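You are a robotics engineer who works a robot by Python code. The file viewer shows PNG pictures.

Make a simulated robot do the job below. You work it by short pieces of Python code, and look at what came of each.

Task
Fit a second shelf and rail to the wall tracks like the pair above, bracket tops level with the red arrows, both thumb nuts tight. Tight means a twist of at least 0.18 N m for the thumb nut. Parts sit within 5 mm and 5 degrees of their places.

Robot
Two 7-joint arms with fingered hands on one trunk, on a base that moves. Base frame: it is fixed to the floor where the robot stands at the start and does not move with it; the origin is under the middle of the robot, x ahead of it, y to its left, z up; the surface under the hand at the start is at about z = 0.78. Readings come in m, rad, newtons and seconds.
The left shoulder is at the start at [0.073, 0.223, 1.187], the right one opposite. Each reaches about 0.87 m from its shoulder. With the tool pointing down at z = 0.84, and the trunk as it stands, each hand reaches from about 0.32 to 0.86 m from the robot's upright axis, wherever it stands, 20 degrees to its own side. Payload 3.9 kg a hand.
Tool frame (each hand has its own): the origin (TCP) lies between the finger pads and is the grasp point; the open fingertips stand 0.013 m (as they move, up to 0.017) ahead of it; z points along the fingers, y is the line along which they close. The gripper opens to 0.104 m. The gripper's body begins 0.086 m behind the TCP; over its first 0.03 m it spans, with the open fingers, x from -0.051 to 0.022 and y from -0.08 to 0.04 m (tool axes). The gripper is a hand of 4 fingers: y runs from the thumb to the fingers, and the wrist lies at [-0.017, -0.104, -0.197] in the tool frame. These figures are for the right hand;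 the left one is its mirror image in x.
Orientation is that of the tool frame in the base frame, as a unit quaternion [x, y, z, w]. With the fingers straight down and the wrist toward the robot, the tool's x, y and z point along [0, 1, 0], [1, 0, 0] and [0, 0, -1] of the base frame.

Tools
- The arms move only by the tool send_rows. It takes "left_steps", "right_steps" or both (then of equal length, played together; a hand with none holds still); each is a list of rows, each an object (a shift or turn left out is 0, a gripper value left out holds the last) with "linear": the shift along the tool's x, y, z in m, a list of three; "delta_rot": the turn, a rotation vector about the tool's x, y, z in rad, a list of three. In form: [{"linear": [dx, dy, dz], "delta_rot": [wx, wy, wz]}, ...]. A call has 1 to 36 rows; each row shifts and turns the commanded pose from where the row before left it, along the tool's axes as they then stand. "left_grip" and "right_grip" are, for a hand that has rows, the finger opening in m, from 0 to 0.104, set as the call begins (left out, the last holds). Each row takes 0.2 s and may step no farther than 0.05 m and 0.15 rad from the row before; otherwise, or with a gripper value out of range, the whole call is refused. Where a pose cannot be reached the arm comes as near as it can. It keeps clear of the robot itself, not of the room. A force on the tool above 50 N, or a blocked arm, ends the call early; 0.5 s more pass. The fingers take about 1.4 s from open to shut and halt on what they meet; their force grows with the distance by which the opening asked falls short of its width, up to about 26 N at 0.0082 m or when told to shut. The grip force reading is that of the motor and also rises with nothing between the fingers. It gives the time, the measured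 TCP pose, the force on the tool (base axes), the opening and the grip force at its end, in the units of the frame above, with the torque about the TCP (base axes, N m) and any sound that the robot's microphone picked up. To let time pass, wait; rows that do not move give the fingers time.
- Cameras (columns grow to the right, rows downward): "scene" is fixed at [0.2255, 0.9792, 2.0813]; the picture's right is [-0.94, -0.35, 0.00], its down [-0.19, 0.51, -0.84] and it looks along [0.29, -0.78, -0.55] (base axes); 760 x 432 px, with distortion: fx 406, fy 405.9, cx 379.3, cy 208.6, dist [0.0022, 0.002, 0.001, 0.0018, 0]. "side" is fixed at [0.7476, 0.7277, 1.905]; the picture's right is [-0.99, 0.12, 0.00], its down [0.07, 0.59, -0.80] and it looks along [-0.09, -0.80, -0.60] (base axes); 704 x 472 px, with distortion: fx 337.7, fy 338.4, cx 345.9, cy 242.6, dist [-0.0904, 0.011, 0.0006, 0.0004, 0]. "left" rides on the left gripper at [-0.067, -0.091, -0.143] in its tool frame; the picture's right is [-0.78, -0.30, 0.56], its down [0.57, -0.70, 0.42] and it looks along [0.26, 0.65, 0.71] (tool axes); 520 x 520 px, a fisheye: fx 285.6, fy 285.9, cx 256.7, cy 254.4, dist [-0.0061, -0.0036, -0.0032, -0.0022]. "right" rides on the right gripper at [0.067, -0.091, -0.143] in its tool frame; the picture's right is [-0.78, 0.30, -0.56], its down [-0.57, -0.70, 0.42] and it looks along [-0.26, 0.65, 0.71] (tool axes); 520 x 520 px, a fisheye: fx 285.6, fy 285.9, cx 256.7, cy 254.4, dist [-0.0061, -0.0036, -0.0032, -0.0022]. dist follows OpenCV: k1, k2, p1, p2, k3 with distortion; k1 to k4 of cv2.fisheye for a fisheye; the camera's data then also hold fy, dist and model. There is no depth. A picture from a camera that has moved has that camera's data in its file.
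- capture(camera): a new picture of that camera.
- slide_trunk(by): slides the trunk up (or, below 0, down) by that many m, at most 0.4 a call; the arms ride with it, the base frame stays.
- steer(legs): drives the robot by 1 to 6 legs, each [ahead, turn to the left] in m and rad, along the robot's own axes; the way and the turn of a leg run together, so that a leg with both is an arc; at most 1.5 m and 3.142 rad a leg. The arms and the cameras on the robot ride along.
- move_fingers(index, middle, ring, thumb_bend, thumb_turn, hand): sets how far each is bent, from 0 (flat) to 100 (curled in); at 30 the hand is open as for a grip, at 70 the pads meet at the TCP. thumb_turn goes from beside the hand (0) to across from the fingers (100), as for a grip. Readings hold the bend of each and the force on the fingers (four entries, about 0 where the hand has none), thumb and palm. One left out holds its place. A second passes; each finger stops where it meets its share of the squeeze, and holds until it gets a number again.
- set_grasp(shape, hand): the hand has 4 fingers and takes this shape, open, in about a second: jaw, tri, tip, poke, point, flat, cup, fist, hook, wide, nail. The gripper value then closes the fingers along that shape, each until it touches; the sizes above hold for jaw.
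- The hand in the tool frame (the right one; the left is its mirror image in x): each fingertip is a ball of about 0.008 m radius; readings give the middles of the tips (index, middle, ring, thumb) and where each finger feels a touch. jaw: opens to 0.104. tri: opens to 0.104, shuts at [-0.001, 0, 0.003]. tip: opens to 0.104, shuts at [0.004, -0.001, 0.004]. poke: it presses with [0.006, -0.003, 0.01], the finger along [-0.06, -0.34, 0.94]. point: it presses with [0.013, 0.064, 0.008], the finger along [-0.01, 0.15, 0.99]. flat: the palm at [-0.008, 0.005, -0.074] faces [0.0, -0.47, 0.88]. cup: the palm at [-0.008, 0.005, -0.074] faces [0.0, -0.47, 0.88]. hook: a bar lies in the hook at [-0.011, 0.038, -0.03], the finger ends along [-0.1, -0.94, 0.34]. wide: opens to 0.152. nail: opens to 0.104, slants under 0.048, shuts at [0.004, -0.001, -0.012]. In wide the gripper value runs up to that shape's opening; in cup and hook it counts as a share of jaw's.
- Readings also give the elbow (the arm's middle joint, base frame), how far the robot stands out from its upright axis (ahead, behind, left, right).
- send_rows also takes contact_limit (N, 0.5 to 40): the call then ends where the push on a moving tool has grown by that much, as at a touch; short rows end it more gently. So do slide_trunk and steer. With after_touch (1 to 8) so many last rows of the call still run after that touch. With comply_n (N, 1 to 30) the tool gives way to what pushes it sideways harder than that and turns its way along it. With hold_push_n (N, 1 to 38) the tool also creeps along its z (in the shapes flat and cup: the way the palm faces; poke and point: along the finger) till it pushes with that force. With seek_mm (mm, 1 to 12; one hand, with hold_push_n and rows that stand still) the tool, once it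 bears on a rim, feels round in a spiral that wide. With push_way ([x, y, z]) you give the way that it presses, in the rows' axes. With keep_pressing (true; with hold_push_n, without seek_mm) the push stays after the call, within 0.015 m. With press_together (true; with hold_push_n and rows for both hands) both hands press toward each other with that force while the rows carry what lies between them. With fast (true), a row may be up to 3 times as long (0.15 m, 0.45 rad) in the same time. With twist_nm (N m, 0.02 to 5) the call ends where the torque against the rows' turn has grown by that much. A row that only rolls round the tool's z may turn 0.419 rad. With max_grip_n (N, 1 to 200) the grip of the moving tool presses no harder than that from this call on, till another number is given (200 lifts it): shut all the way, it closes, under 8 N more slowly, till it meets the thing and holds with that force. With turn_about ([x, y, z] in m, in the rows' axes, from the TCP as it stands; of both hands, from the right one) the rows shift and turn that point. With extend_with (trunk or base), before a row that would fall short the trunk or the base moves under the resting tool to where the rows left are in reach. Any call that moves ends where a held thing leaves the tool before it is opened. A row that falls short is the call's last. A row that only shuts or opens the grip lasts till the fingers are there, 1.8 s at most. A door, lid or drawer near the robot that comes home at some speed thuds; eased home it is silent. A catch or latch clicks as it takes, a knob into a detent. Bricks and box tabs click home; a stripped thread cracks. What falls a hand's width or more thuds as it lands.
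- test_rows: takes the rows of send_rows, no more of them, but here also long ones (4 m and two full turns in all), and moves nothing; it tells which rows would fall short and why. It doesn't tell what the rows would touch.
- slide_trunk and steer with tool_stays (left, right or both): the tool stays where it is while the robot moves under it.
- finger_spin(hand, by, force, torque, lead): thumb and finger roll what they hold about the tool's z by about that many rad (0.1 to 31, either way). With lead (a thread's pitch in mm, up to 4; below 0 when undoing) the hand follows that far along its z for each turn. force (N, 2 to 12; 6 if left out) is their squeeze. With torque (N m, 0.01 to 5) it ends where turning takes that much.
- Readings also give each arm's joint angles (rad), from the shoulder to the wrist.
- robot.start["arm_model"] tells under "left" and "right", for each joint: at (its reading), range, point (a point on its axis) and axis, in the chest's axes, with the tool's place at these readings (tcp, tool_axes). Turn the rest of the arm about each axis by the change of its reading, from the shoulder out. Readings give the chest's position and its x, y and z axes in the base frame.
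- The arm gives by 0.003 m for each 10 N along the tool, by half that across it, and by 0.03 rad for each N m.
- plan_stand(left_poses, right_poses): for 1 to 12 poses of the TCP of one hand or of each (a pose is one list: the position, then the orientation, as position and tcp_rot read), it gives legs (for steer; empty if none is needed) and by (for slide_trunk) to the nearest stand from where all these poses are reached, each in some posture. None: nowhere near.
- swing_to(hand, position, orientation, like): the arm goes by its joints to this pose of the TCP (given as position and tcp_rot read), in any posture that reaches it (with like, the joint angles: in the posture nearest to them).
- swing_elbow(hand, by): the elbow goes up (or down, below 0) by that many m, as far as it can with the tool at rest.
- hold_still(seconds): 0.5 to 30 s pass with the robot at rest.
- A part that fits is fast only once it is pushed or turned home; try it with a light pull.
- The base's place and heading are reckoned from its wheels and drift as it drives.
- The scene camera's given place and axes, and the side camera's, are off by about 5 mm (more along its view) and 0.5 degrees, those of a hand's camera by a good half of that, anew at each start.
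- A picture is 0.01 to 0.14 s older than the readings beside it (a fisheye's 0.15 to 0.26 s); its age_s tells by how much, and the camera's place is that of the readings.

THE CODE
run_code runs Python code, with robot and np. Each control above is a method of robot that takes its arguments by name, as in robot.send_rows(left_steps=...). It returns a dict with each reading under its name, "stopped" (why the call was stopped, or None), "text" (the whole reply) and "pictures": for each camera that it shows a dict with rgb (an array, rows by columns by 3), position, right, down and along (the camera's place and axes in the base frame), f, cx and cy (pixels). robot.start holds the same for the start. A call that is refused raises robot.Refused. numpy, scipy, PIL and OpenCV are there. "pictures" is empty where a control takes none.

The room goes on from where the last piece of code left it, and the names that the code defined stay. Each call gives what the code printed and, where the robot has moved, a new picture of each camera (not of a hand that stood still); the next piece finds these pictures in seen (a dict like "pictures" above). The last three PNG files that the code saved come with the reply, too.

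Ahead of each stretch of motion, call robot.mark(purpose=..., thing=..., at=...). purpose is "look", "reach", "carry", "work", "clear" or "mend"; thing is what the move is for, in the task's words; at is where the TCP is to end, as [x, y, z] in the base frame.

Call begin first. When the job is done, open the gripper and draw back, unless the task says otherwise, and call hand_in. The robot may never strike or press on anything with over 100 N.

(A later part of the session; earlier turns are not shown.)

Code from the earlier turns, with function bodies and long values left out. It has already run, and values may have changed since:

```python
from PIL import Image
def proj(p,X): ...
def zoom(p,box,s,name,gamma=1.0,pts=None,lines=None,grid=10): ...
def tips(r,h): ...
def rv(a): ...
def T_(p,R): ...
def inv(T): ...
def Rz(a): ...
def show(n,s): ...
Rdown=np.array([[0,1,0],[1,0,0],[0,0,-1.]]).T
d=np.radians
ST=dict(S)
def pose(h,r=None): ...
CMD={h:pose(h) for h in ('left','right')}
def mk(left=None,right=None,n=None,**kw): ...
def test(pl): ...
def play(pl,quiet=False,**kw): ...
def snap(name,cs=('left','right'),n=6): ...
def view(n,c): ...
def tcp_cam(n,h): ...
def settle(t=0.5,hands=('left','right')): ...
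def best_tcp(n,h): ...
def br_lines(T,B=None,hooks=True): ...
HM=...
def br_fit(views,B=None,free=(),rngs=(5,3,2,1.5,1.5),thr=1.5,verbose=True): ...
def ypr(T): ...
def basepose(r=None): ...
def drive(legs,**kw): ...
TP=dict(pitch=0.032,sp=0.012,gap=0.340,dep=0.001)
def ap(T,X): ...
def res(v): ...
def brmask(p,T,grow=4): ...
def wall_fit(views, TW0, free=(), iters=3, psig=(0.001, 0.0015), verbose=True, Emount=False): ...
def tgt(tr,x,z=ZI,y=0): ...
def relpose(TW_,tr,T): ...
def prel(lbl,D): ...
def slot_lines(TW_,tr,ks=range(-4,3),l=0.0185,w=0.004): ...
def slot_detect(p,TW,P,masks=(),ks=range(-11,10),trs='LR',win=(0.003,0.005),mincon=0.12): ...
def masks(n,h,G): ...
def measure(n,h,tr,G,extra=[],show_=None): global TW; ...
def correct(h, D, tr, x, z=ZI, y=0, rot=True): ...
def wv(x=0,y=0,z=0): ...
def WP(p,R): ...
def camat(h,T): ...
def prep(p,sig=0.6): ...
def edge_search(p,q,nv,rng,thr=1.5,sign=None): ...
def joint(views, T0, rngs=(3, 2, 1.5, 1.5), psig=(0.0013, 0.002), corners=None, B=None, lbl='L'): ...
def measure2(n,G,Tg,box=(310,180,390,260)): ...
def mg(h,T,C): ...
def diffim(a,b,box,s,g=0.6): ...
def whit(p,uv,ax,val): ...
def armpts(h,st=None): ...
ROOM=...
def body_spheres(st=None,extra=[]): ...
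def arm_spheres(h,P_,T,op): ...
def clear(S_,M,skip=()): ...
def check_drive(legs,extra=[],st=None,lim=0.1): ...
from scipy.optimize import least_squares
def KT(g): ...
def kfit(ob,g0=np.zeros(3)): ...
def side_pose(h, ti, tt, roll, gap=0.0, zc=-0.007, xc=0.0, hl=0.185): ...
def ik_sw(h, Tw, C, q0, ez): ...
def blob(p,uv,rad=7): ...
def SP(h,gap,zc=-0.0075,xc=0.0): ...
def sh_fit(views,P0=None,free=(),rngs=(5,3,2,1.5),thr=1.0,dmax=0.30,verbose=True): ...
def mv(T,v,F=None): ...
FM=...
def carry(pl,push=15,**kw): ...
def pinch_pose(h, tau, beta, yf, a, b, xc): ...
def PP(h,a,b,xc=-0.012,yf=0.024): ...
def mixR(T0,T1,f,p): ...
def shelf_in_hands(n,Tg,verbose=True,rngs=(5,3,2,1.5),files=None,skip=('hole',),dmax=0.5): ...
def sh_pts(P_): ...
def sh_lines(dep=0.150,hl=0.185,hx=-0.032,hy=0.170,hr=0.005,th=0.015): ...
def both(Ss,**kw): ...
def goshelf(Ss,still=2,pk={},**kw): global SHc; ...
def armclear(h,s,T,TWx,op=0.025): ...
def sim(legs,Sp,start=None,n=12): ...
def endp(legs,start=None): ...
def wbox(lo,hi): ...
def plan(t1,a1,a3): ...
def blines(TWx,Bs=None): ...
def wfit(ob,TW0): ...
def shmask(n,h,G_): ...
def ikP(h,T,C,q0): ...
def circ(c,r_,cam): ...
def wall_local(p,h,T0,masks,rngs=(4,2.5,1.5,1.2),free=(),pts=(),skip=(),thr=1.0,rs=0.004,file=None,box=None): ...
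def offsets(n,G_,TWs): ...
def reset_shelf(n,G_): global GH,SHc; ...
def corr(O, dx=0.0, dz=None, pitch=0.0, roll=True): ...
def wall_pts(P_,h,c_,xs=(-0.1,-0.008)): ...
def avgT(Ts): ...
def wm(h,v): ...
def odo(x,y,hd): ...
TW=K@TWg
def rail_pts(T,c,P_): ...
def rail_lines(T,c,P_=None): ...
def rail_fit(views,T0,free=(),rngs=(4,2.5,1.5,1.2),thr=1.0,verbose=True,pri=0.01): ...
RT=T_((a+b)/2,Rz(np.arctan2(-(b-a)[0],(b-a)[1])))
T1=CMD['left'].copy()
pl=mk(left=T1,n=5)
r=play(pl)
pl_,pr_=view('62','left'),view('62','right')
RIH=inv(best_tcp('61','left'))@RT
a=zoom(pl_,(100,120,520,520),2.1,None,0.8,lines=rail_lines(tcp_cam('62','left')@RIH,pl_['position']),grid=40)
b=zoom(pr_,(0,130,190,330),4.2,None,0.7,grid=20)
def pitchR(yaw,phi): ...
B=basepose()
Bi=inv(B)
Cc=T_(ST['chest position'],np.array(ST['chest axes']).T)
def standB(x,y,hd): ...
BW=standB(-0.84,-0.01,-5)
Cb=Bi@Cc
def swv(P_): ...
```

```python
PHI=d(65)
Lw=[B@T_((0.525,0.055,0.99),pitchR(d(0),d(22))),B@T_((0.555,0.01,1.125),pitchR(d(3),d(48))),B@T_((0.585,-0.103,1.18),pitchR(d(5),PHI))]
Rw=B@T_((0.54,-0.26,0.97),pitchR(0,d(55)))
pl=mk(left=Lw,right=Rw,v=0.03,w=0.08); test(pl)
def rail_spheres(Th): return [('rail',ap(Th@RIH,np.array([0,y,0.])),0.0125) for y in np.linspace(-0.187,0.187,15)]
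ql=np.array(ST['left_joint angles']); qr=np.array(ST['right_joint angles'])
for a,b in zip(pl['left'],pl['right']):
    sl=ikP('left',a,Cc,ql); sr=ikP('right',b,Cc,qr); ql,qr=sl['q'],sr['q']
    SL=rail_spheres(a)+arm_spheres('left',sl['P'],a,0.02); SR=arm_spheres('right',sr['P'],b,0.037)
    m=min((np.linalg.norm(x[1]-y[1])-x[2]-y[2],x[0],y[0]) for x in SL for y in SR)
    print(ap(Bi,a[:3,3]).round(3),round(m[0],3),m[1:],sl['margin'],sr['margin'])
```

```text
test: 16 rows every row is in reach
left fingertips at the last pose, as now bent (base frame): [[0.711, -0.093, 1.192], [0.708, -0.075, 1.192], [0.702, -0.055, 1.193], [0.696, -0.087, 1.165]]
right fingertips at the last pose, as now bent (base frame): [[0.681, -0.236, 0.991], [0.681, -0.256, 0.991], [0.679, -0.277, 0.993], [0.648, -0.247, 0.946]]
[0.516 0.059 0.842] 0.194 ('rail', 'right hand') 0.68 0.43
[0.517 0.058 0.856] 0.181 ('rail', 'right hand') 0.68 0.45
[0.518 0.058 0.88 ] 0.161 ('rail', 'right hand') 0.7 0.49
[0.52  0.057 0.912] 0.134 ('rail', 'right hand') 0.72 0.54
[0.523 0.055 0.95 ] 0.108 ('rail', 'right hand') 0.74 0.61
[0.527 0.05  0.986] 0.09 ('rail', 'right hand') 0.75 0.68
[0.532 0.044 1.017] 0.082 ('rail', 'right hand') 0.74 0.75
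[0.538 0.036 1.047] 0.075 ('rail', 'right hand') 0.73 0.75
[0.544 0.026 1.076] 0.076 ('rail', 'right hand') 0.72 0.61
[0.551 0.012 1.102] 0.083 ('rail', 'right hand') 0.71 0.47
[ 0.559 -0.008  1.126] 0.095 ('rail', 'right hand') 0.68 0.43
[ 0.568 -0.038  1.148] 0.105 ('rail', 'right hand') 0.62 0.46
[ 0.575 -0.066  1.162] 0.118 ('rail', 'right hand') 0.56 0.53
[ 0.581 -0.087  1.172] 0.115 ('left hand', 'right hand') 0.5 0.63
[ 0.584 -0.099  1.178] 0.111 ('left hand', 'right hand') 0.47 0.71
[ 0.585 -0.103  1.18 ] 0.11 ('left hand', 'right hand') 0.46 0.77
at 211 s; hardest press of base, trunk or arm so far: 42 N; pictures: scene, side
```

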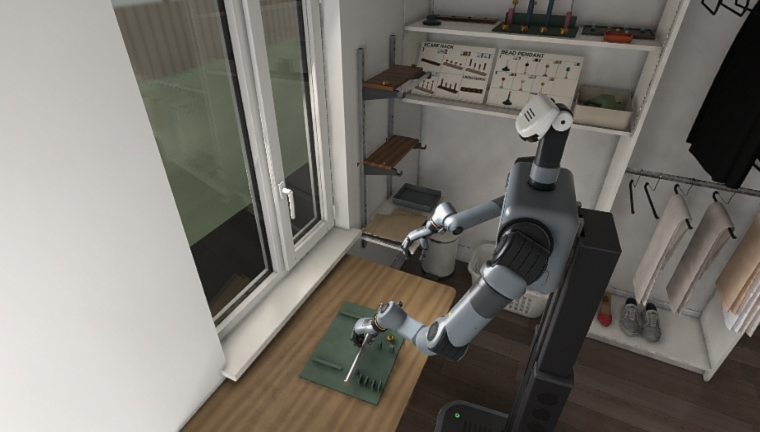

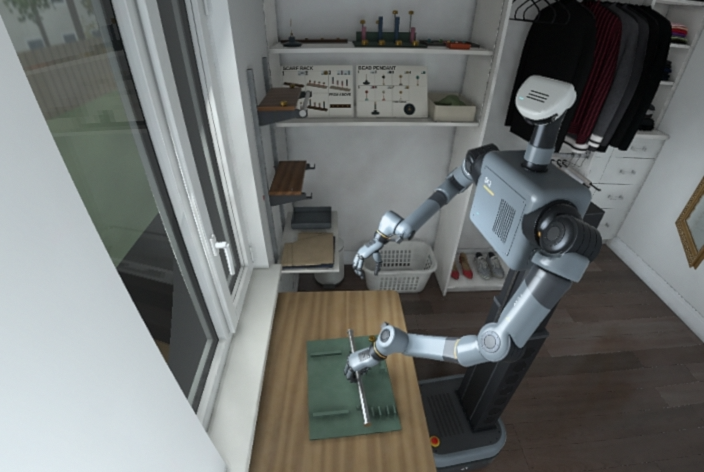

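```python
robot.mark(purpose='carry',thing='rail',at=Lw[-1][:3,3].tolist())
for h in pl: pl[h]+=[pl[h][-1]]*2
r=play(pl); print(r['left_touch'], r['left_fingertips']); print(ap(Bi,np.array([r['right_elbow'],r['left_elbow']])).round(3))
snap('63')
pl_,pr_=view('63','left'),view('63','right')
a=zoom(pl_,(100,120,520,520),2.1,None,0.8,lines=rail_lines(tcp_cam('63','left')@RIH,pl_['position']),grid=40)
b=zoom(pr_,(0,0,520,520),840/520,None,0.8,lines=rail_lines(tcp_cam('63','left')@RIH,pr_['position']),grid=40)
Image.fromarray(np.hstack([a,b[:840]])).save('a.png')
```

```text
t 215.3 stopped: None | base [0.1105, -0.0114, 0.047] chest [0.1095, -0.0152, 1.4815]
left [0.6982, -0.0864, 1.1819] dev [-1.5  0.4  1.9] [ 0.1 -0.2 -0.1] F [-0.2, -0.5, -2.3] M [0.01, 0.02, 0.0] open 0.0134 grip 14.2 ff [6.8, 2.8, 1.6, 0.0, 12.6, 0.1] q [ 0.58  0.12 -1.27  1.18 -1.25 -1.37  1.94]
right [0.6623, -0.2451, 0.9715] dev [0.2 0.6 1.5] [-0.1 -0.  -0.2] F [-0.3, 0.0, -0.5] M [0.02, 0.04, -0.02] open 0.0368 grip 0.0 ff [0.0, 0.1, 0.0, 0.0, 0.1, 0.0] q [-0.2  -0.05 -0.02  1.24 -0.1   0.56  0.04]
   left_mean force : [0.05, -0.46, -1.69]
   left_touch : [[-0.0081, 0.009, 0.0043], [0.0105, 0.0086, 0.0028], [0.0309, 0.0078, 0.0012], [0.0001, -0.0104, 0.0031]]
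   right_mean force : [-0.12, 0.01, -0.12]
   left joints allow a turn about the tool's z of : [3.665, -0.524]
   right joints allow a turn about the tool's z of : [0.175, -3.142]
   hardest press of base, trunk or arm so far : 42 N
   stops so far : 1
[[-0.0081, 0.009, 0.0043], [0.0105, 0.0086, 0.0028], [0.0309, 0.0078, 0.0012], [0.0001, -0.0104, 0.0031]] [[-0.0073, 0.0139, 0.003], [0.0115, 0.0148, 0.0042], [0.0312, 0.014, 0.0005], [0.0004, -0.0161, 0.0031]]
[[ 0.04  -0.211  1.193]
 [ 0.242  0.208  1.241]]
at 215 s; hardest press of base, trunk or arm so far: 42 N; pictures: scene, right, left, side, a.png
```

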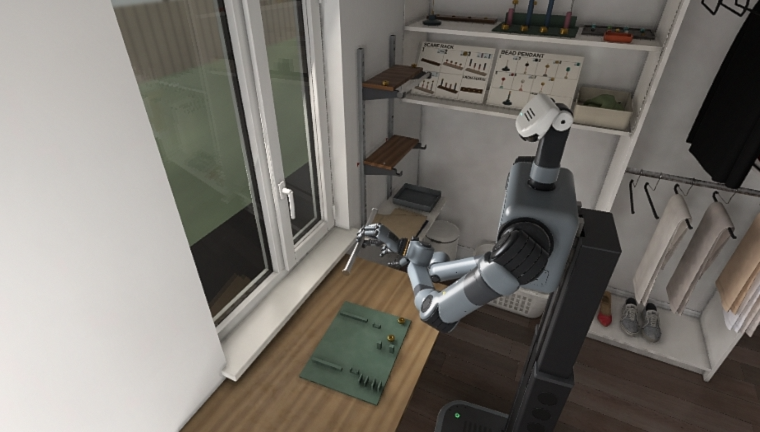

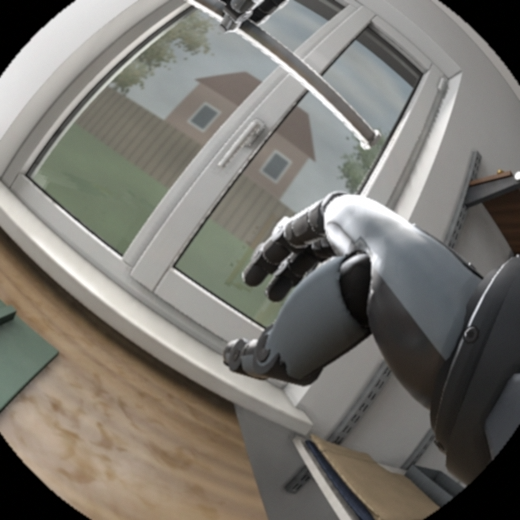

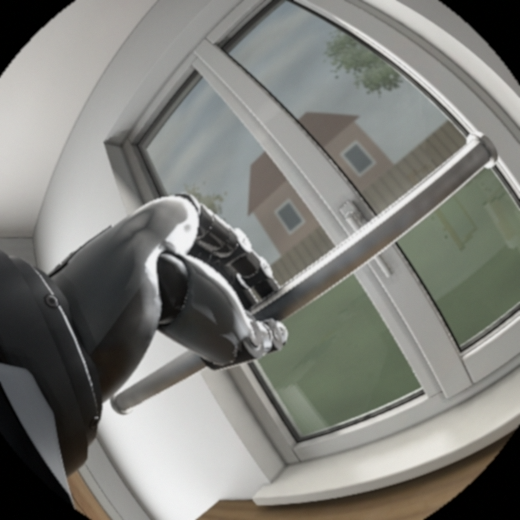

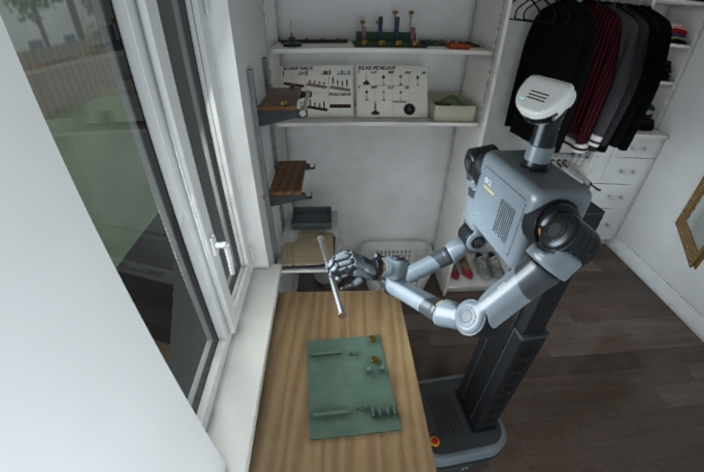

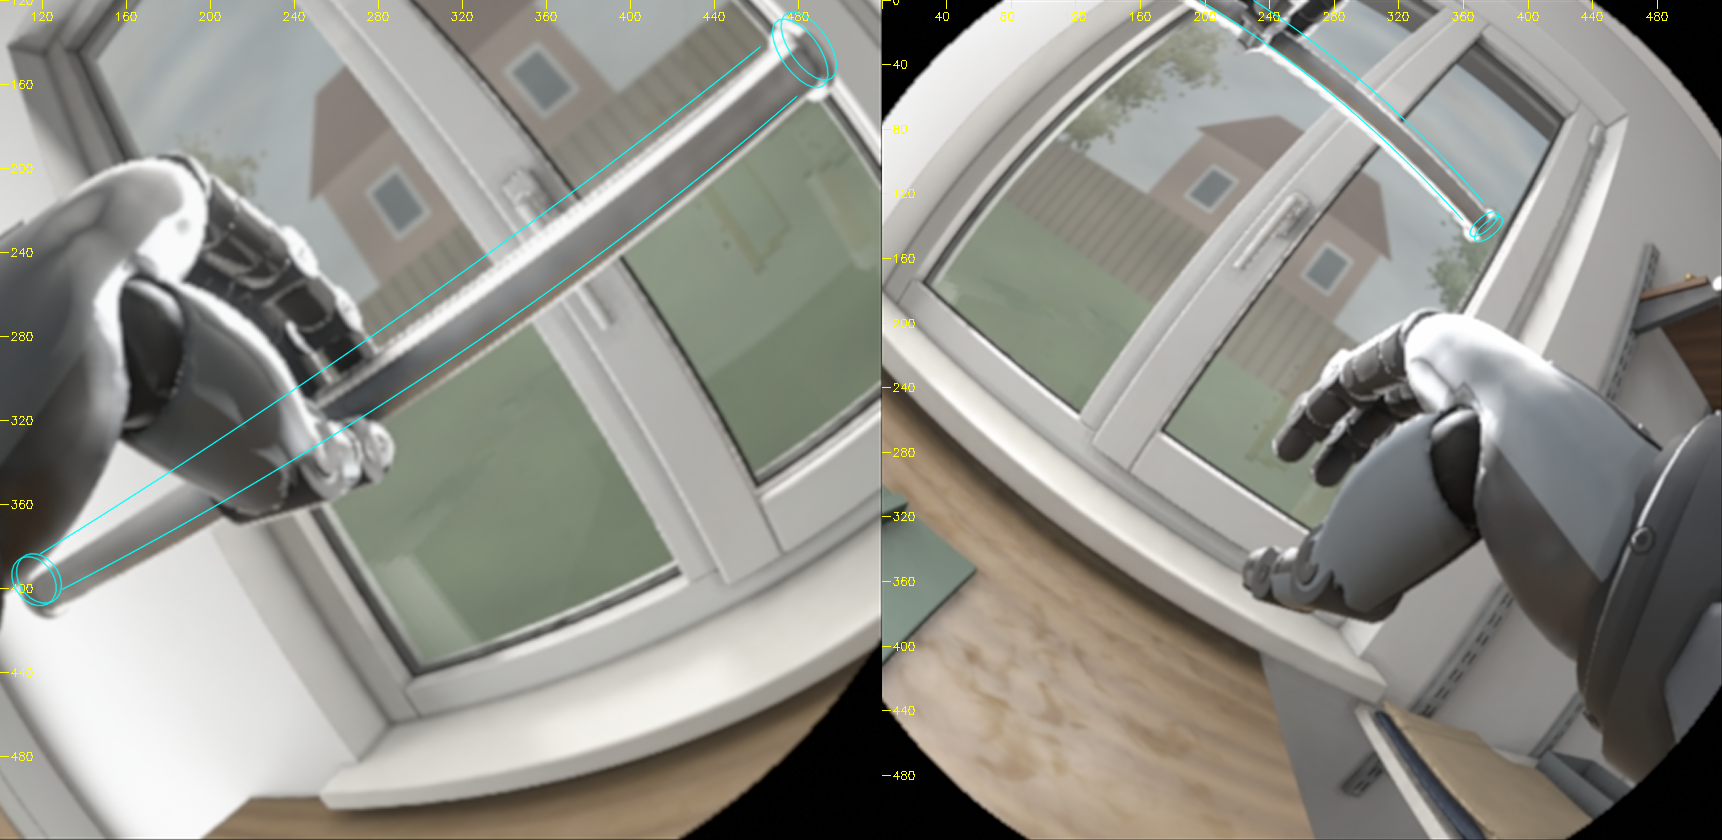

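```python
goal=np.r_[BW[:2,3],d(ypr(BW)[0])]; print(goal)
Sp=body_spheres(ST,[(n,ap(Bi,p),r_) for n,p,r_ in rail_spheres(pose('left'))])
for a1,l4 in [(1.134,0.30),(1.134,0.37),(1.2,0.25),(1.3,0.2),(1.0,0.35)]:
    f=lambda x: endp([(-0.22,a1),(x[0],0),(x[1],x[2]),(l4,0)])-goal
    s=least_squares(f,[-0.44,-0.06,-1.3]); legs=[(-0.22,a1),(round(s.x[0],3),0),(round(s.x[1],3),round(s.x[2],3)),(l4,0)]
    e,c=sim(legs,Sp); print(legs,s.fun.round(3)); print('   ',c[:8])
```

```text
[ 0.1097 -0.6509 -0.1574]
[(-0.22, 1.134), (np.float64(-0.564), 0), (np.float64(0.108), np.float64(-1.338)), (0.3, 0)] [-0.  0.  0.]
    [('brL', (0.055, 'rail', 3, 11)), ('brR', (0.057, 'rail', 3, 11)), ('leg', (0.095, 'base', 3, 11)), ('shelf2', (0.098, 'left hand', 3, 11)), ('clothes', (0.103, 'base', 2, 1)), ('low', (0.106, 'right hand', 3, 11)), ('panel', (0.12, 'base', 2, 0)), ('studL', (0.141, 'rail', 3, 11))]
[(-0.22, 1.134), (np.float64(-0.494), 0), (np.float64(-0.01), np.float64(-1.338)), (0.37, 0)] [-0.  0.  0.]
    [('brL', (0.055, 'rail', 3, 11)), ('brR', (0.056, 'rail', 3, 11)), ('leg', (0.094, 'base', 3, 11)), ('shelf2', (0.098, 'left hand', 3, 11)), ('low', (0.106, 'right hand', 3, 11)), ('clothes', (0.127, 'right shoulder', 2, 11)), ('studL', (0.14, 'rail', 3, 11)), ('studR', (0.141, 'rail', 3, 11))]
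[(-0.22, 1.2), (np.float64(-0.563), 0), (np.float64(0.123), np.float64(-1.404)), (0.25, 0)] [-0.  0.  0.]
    [('brL', (0.055, 'rail', 3, 11)), ('brR', (0.056, 'rail', 3, 11)), ('leg', (0.094, 'base', 3, 11)), ('shelf2', (0.098, 'left hand', 3, 11)), ('clothes', (0.105, 'base', 2, 2)), ('low', (0.106, 'right hand', 3, 11)), ('panel', (0.115, 'base', 2, 1)), ('basket', (0.124, 'base', 1, 11))]
[(-0.22, 1.3), (np.float64(-0.544), 0), (np.float64(0.106), np.float64(-1.504)), (0.2, 0)] [-0.  0.  0.]
    [('brL', (0.055, 'rail', 3, 11)), ('brR', (0.056, 'rail', 3, 11)), ('leg', (0.094, 'base', 3, 11)), ('shelf2', (0.098, 'left hand', 3, 11)), ('low', (0.106, 'right hand', 3, 11)), ('clothes', (0.116, 'column', 1, 11)), ('basket', (0.128, 'base', 2, 2)), ('panel', (0.13, 'base', 2, 4))]
[(-0.22, 1.0), (np.float64(-0.63), 0), (np.float64(0.176), np.float64(-1.204)), (0.35, 0)] [ 0. -0.  0.]
    [('brL', (0.054, 'rail', 3, 11)), ('brR', (0.056, 'rail', 3, 11)), ('clothes', (0.069, 'base', 1, 11)), ('leg', (0.093, 'base', 3, 11)), ('shelf2', (0.097, 'left hand', 3, 11)), ('panel', (0.103, 'base', 1, 11)), ('low', (0.106, 'right hand', 3, 11)), ('studL', (0.14, 'rail', 3, 11))]
at 215 s; hardest press of base, trunk or arm so far: 42 N; pictures: none, as the robot has not moved
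```

```python
BW=standB(-0.848,-0.005,-5); goal=np.r_[BW[:2,3],d(ypr(BW)[0])]
f=lambda x: endp([(-0.22,1.134),(x[0],0),(-0.05,x[2]),(x[1],0)])-goal
s=least_squares(f,[-0.44,0.38,-1.3]); x=[float(round(v,3)) for v in s.x]; legs=[(-0.22,1.134),(x[0],0),(-0.05,x[2]),(x[1],0)]
print(legs,sim(legs,Sp)[1][:7])
robot.mark(purpose='carry',thing='rail',at=(BW@Bi@CMD['left'])[:3,3].tolist())
r=drive([list(l) for l in legs]); print(r['left_touch'])
settle(0.5)
snap('64')
for h in CMD: CMD[h]=best_tcp('64',h)
print(ap(inv(TW),basepose()[:3,3]),ypr(inv(TW)@basepose()))
pl_,pr_=view('64','left'),view('64','right')
a=zoom(pl_,(0,0,520,520),1.7,None,0.8,lines=blines(TW),grid=40)
b=zoom(pr_,(0,0,520,520),1.7,None,0.8,lines=blines(TW),grid=40)
Image.fromarray(np.hstack([a,b])).save('a.png')
```

```text
[(-0.22, 1.134), (-0.466, 0), (-0.05, -1.338), (0.384, 0)] [('brL', (0.063, 'rail', 3, 11)), ('brR', (0.064, 'rail', 3, 11)), ('leg', (0.095, 'base', 3, 11)), ('shelf2', (0.106, 'left hand', 3, 11)), ('low', (0.107, 'right hand', 3, 11)), ('clothes', (0.132, 'right shoulder', 3, 0)), ('panel', (0.147, 'right shoulder', 3, 1))]
t 226.6 stopped: None | base [0.0717, -0.6369, -0.138] chest [0.0739, -0.6369, 1.4816]
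left [0.6421, -0.8137, 1.1811] dev [5.1 5.7 1.1] [0.1 0.  0.2] F [0.2, -0.1, -1.6] M [0.01, 0.0, -0.02] open 0.0142 grip 14.0 ff [7.4, 2.7, 2.1, 0.0, 13.5, 0.0] q [ 0.58  0.12 -1.27  1.17 -1.26 -1.37  1.94]
right [0.577, -0.9622, 0.9718] dev [6.2 6.5 1.8] [ 0.1  0.3 -0.4] F [-0.7, 0.3, -0.2] M [0.03, 0.02, -0.03] open 0.0368 grip 0.1 ff [0.0, 0.1, 0.0, 0.0, 0.0, 0.1] q [-0.2  -0.05 -0.02  1.24 -0.1   0.56  0.04]
   left_touch : [[-0.0077, 0.0094, 0.0031], [0.0115, 0.0082, 0.0038], [0.0305, 0.0077, 0.0011], [-0.0004, -0.0099, 0.0037]]
   hardest press of base, trunk or arm so far : 42 N
   stops so far : 1
[[-0.0077, 0.0094, 0.0031], [0.0115, 0.0082, 0.0038], [0.0305, 0.0077, 0.0011], [-0.0004, -0.0099, 0.0037]]
settled t 227.1 {'left': ([-0.33, -0.5, -1.77], [-0.02, -0.01, -0.03], 0.0142, [7.3, 2.5, 2.3, 0.0, 13.5, 0.0]), 'right': ([-0.05, 0.14, -0.03], [0.01, 0.0, 0.02], 0.0368, [0.1, 0.0, 0.1, 0.1, 0.0, 0.0])}
[-0.8789  0.0013 -1.158 ] [-3.89  0.    0.  ]
at 227 s; hardest press of base, trunk or arm so far: 42 N; pictures: scene, right, left, side, a.png
```

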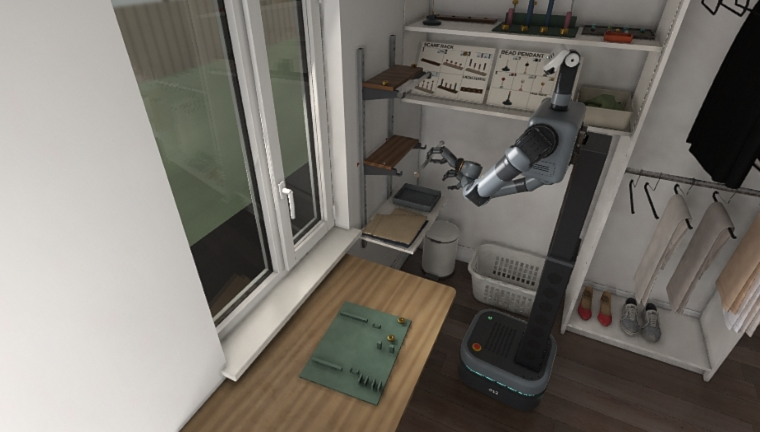

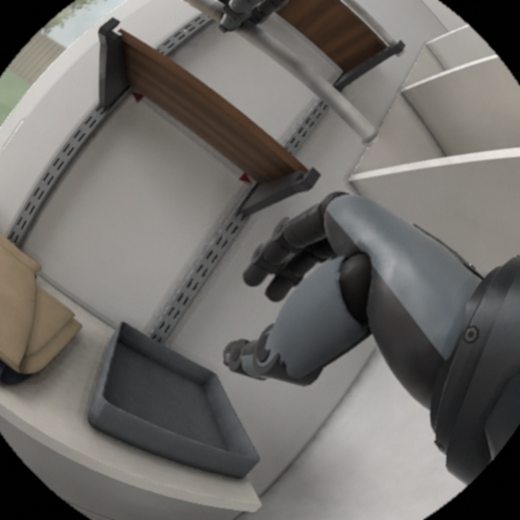

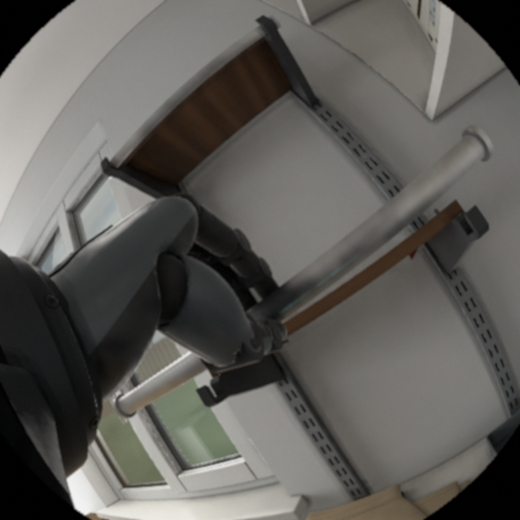

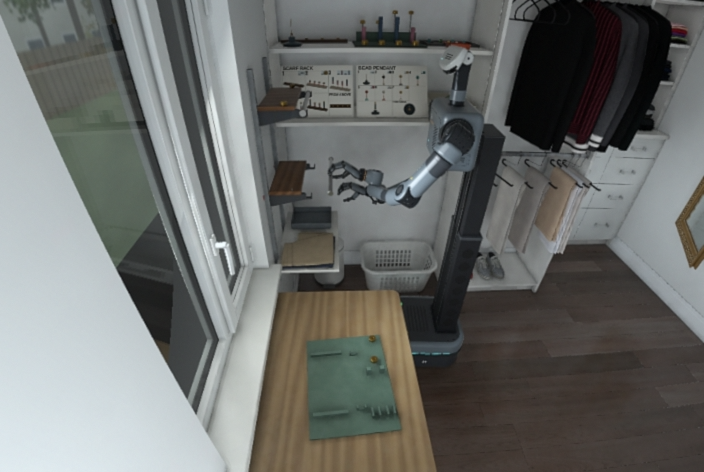

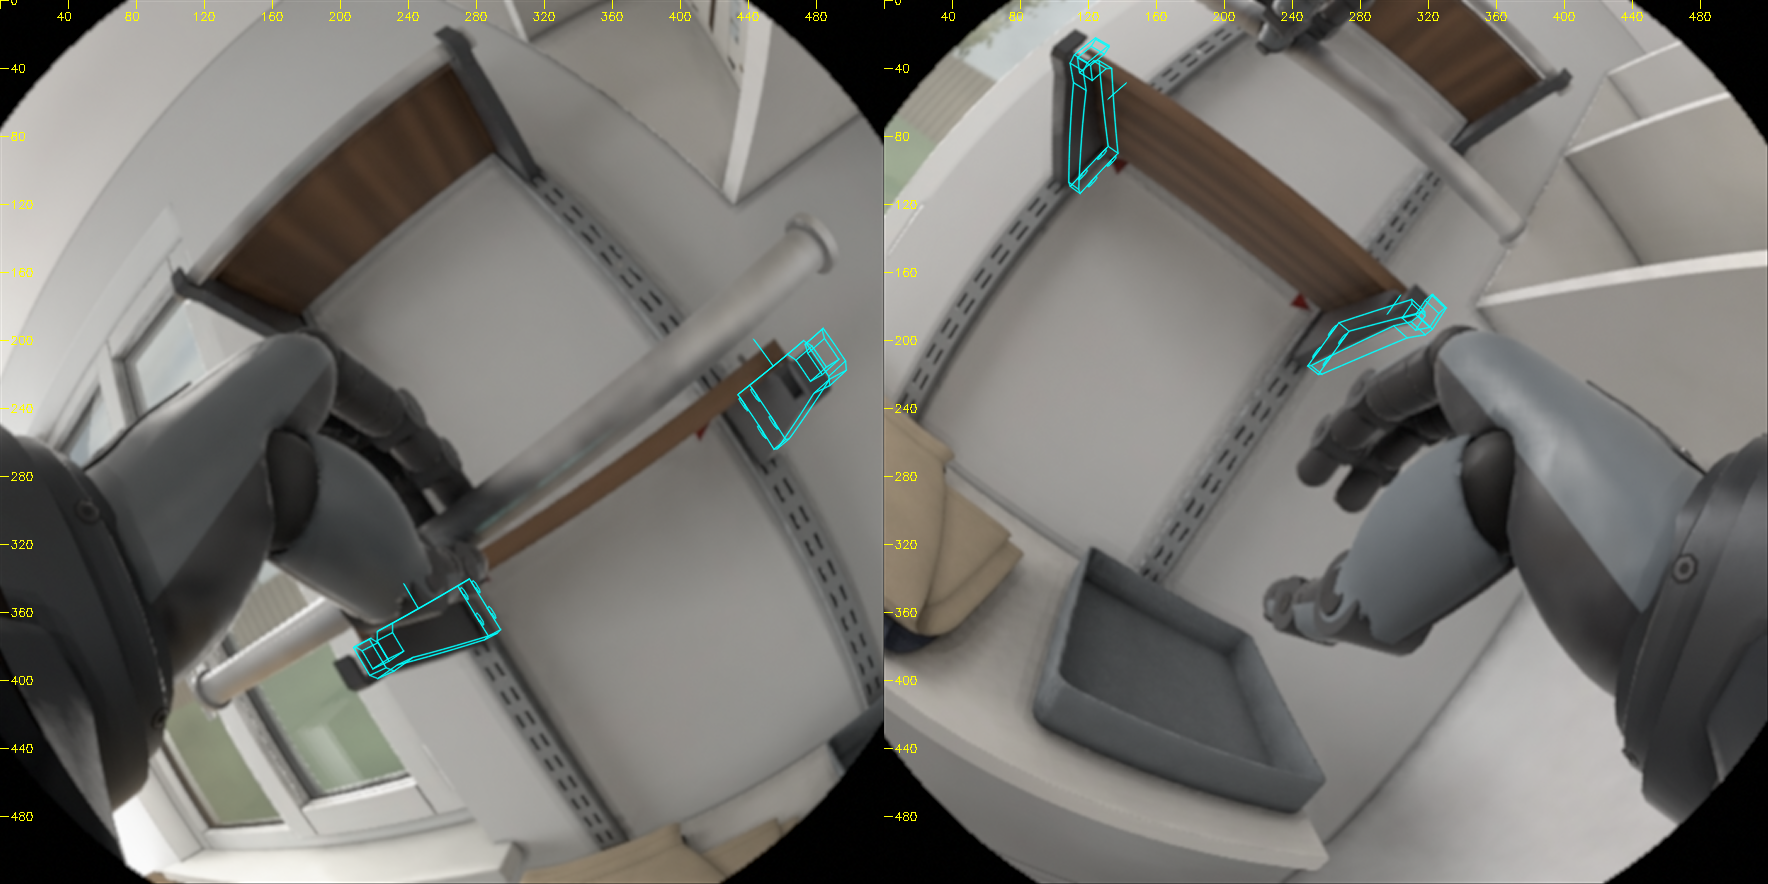

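```python
print(TP)
a=zoom(pl_,(420,180,510,290),8,None,0.55,grid=10); b=zoom(pl_,(180,340,300,420),6,None,0.5,grid=10)
c=zoom(pr_,(230,150,335,230),7,None,0.5,grid=10); e=zoom(pr_,(85,5,160,120),6,None,0.5,grid=10)
def tile(ims,cols=2):
    H=max(i.shape[0] for i in ims); Wd=max(i.shape[1] for i in ims); n=int(np.ceil(len(ims)/cols)); o=np.zeros((H*n,Wd*cols,3),np.uint8)
    for k,i in enumerate(ims): o[k//cols*H:k//cols*H+i.shape[0],k%cols*Wd:k%cols*Wd+i.shape[1]]=i
    return o
Image.fromarray(tile([a,b,c,e])).save('a.png')
```

```text
{'pitch': 0.032, 'sp': 0.012, 'gap': 0.34, 'dep': 0.001}
at 227 s; hardest press of base, trunk or arm so far: 42 N; pictures: a.png
```

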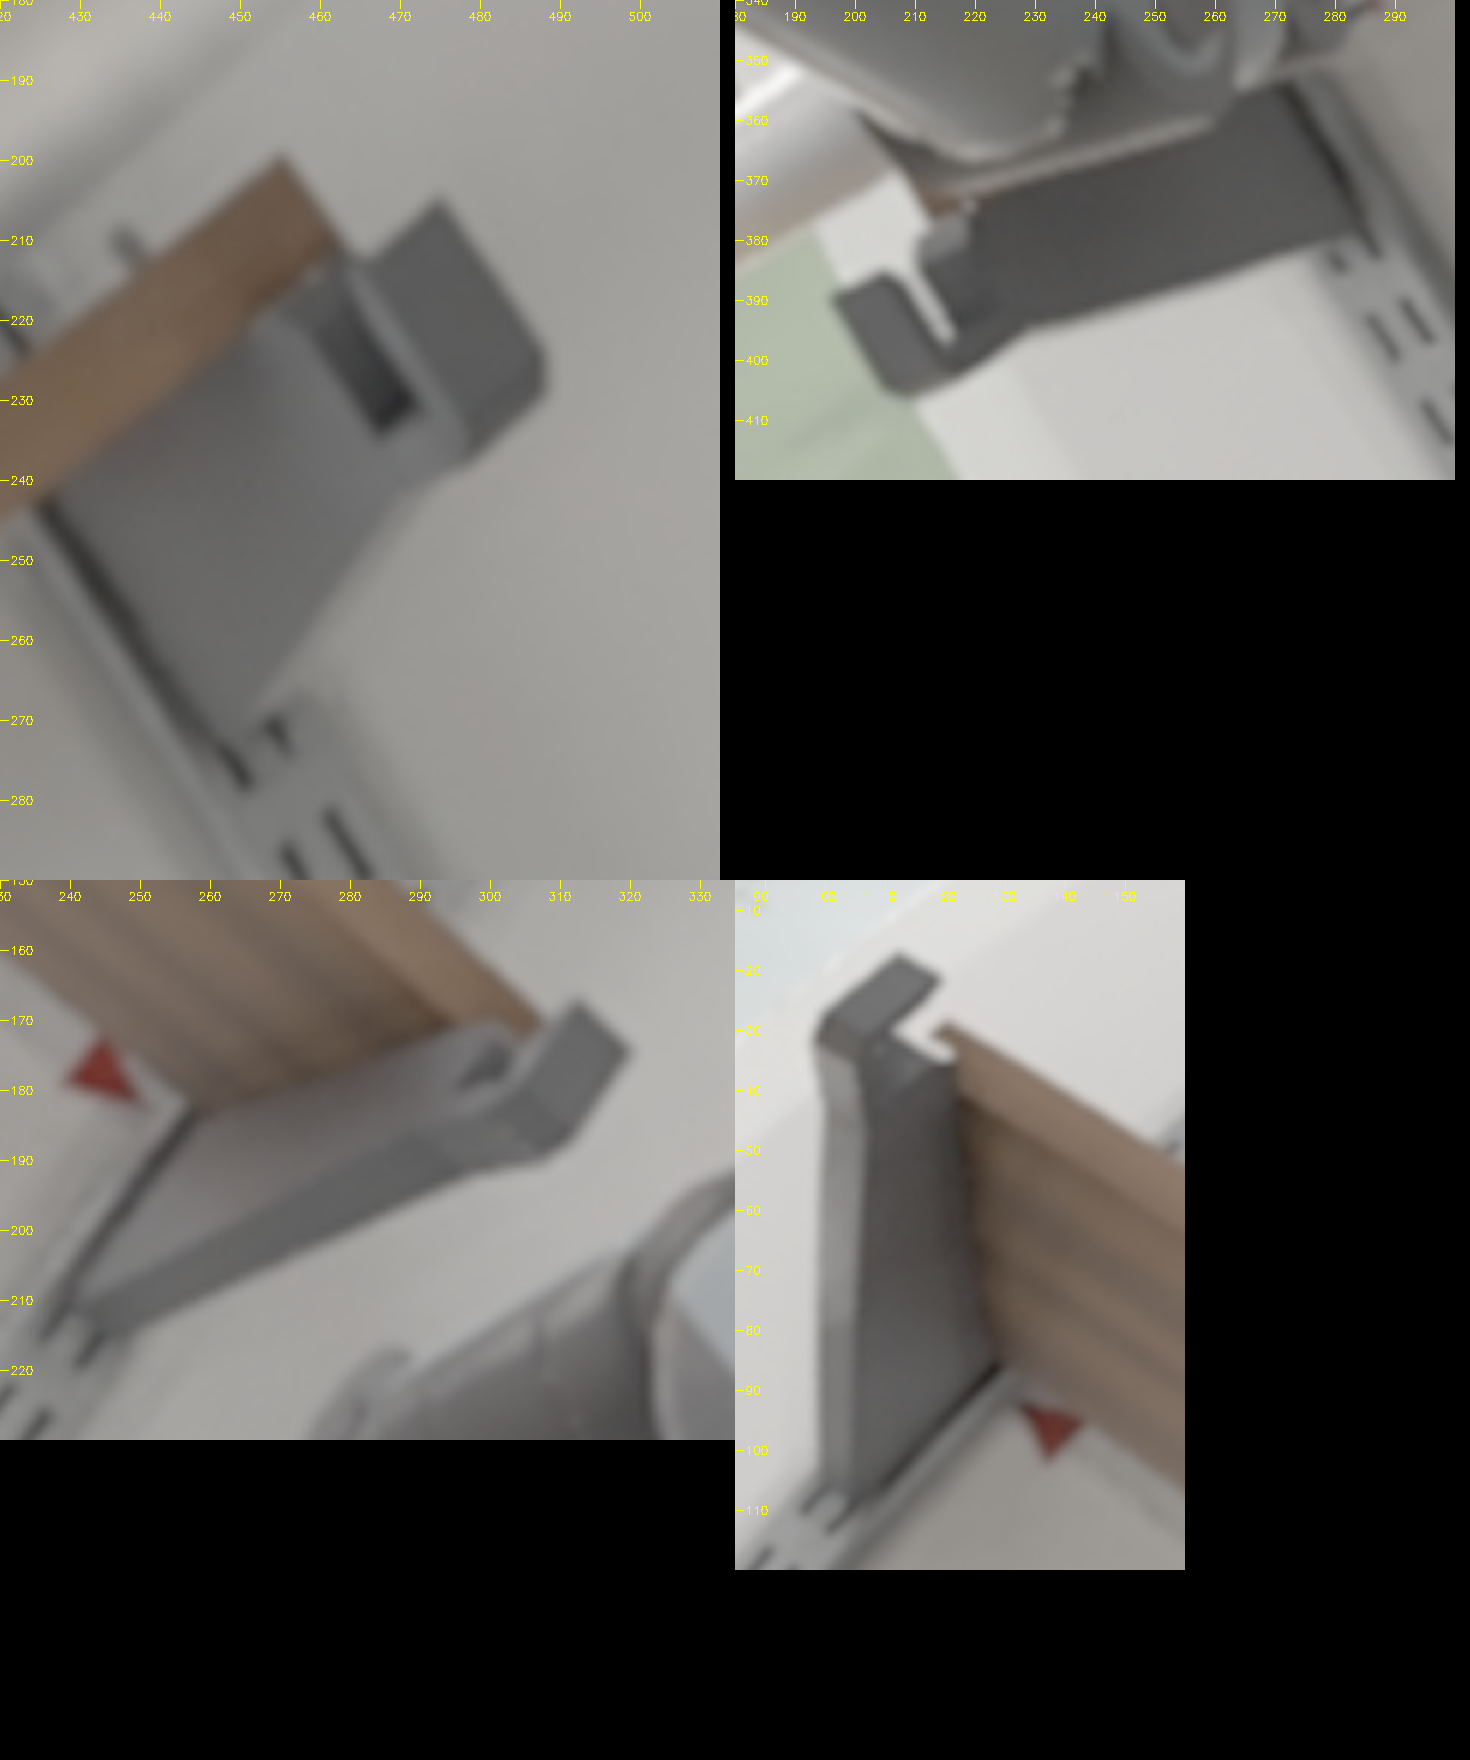

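```python
ob=[(pl_,[-0.2008,-0.3478,0.002],(475,204.5)),(pr_,[-0.2008,-0.3478,0.002],(320.5,174.3)),(pr_,[-0.2008,-0.3322,0.002],(312.5,167)),(pl_,[-0.2008,0.0078,0.002],(196,389.5)),(pr_,[-0.2008,0.0078,0.002],(111.5,17)),(pr_,[-0.2008,-0.0078,0.002],(119,21.7)),(pl_,[0,-0.0078,-0.061],(283,380)),(pr_,[0,-0.3322,-0.061],(239,210))]
TW1=wfit(ob,TW)
print(type(HM),type(FM)); 
try: print({k:np.shape(v) for k,v in HM.items()})
except Exception as e: print(np.shape(HM))
railmask=np.array([[105,385],[460,125],[500,120],[500,165],[125,425]])
TW2,_,cams,det=wall_fit([(pl_,[HM['left'],railmask,np.array([[280,320],[460,190],[500,230],[440,280],[280,390],[190,410]])]),(pr_,[HM['right'],np.array([[95,10],[130,20],[325,170],[240,222],[95,115]])])],TW1)
print((inv(TW1)@TW2)[:3,3]*1e3,ypr(inv(TW1)@TW2))
```

```text
[-6.7 21.1  1.2 -5.4] [-0.   1.  -0.1 -0.2 -0.3 -0.8  0.1  0.2  2.2 -1.1  2.4 -1.5  1.9 -1.1 -0.3  0.6 -5.4]
<class 'dict'> <class 'dict'>
{'left': (22, 2), 'right': (22, 2)}
wall [ 0.9444 -0.6786  1.155 ] -3.33 {}
  L18 R27 rms 0.26 [ 0.8  1.7  0.   3.3 -0.6  0.1]
  L25 R23 rms 0.23 [ 1.  -1.3 -0.2 -0.  -0.1  1.7]
[ 1.3073 -0.2704  2.44  ] [-0.49  0.    0.  ]
at 227 s; hardest press of base, trunk or arm so far: 42 N; pictures: none, as the robot has not moved
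```

```python
TW=TW2; cl,cr=cams
def shelf_mask(p,TWx):
    c=np.array([[x,y,z] for x in(-0.153,-0.002) for y in(-0.357,0.017) for z in (0.001,0.018)])
    pts=np.concatenate([np.linspace(a,b,12) for a in c for b in c if np.sum(a!=b)==1]); q=proj(p,ap(TWx,pts)); 
    return q
Bf={}
for k,y in (('L',0.0),('R',-0.34)):
    T0=TW@T_([0,y,0.002],np.eye(3))
    ms={'L':([np.array([[195,355],[260,320],[290,345],[218,374]])],[np.array([[119,28],[140,28],[140,90],[126,90]])]),'R':([np.array([[420,228],[455,197],[463,210],[422,247]])],[np.array([[250,160],[310,160],[308,172],[256,186]])])}[k]
    Ts,_=br_fit([dict(gid=0,p=cl,T=T0,mask=[HM['left']]+ms[0]),dict(gid=0,p=cr,T=T0,mask=[HM['right']]+ms[1])],rngs=(3,2,1.5,1.2))
    Bf[k]=inv(TW)@Ts[0]; print(k,(Bf[k][:3,3]*1e3).round(1),ypr(Bf[k]),'notch',(ap(Bf[k],np.array([-0.1832,0,-0.0123]))*1e3).round(1))
L=br_lines(TW@Bf['L'],hooks=False)+br_lines(TW@Bf['R'],hooks=False)
a=zoom(cl,(420,180,510,280),7,None,0.55,lines=L); b=zoom(cl,(180,340,300,420),6,None,0.5,lines=L)
c=zoom(cr,(230,150,335,230),7,None,0.5,lines=L); e=zoom(cr,(85,5,160,120),6,None,0.5,lines=L)
Image.fromarray(tile([a,b,c,e])).save('a.png')
a=zoom(cl,(445,115,505,175),10,None,0.8); b=zoom(cl,(100,375,160,435),10,None,0.8); c=zoom(cr,(340,105,400,165),10,None,0.9)
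Image.fromarray(tile([a,b,c],3)).save('b.png')
```

```text
fit n [206, 194] med 0.17 sd [0.22 0.19 0.09 0.33 0.06 0.1 ]
L [-1.8 -0.8  3.2] [ 0.04 -0.42  2.03] notch [-184.9   -0.5  -10.4]
fit n [186, 193] med 0.2 sd [0.25 0.1  0.11 0.26 0.06 0.06]
R [  -2.4 -340.7    1.7] [-0.02 -0.03 -0.43] notch [-185.6 -340.7  -10.7]
at 227 s; hardest press of base, trunk or arm so far: 42 N; pictures: a.png, b.png
```

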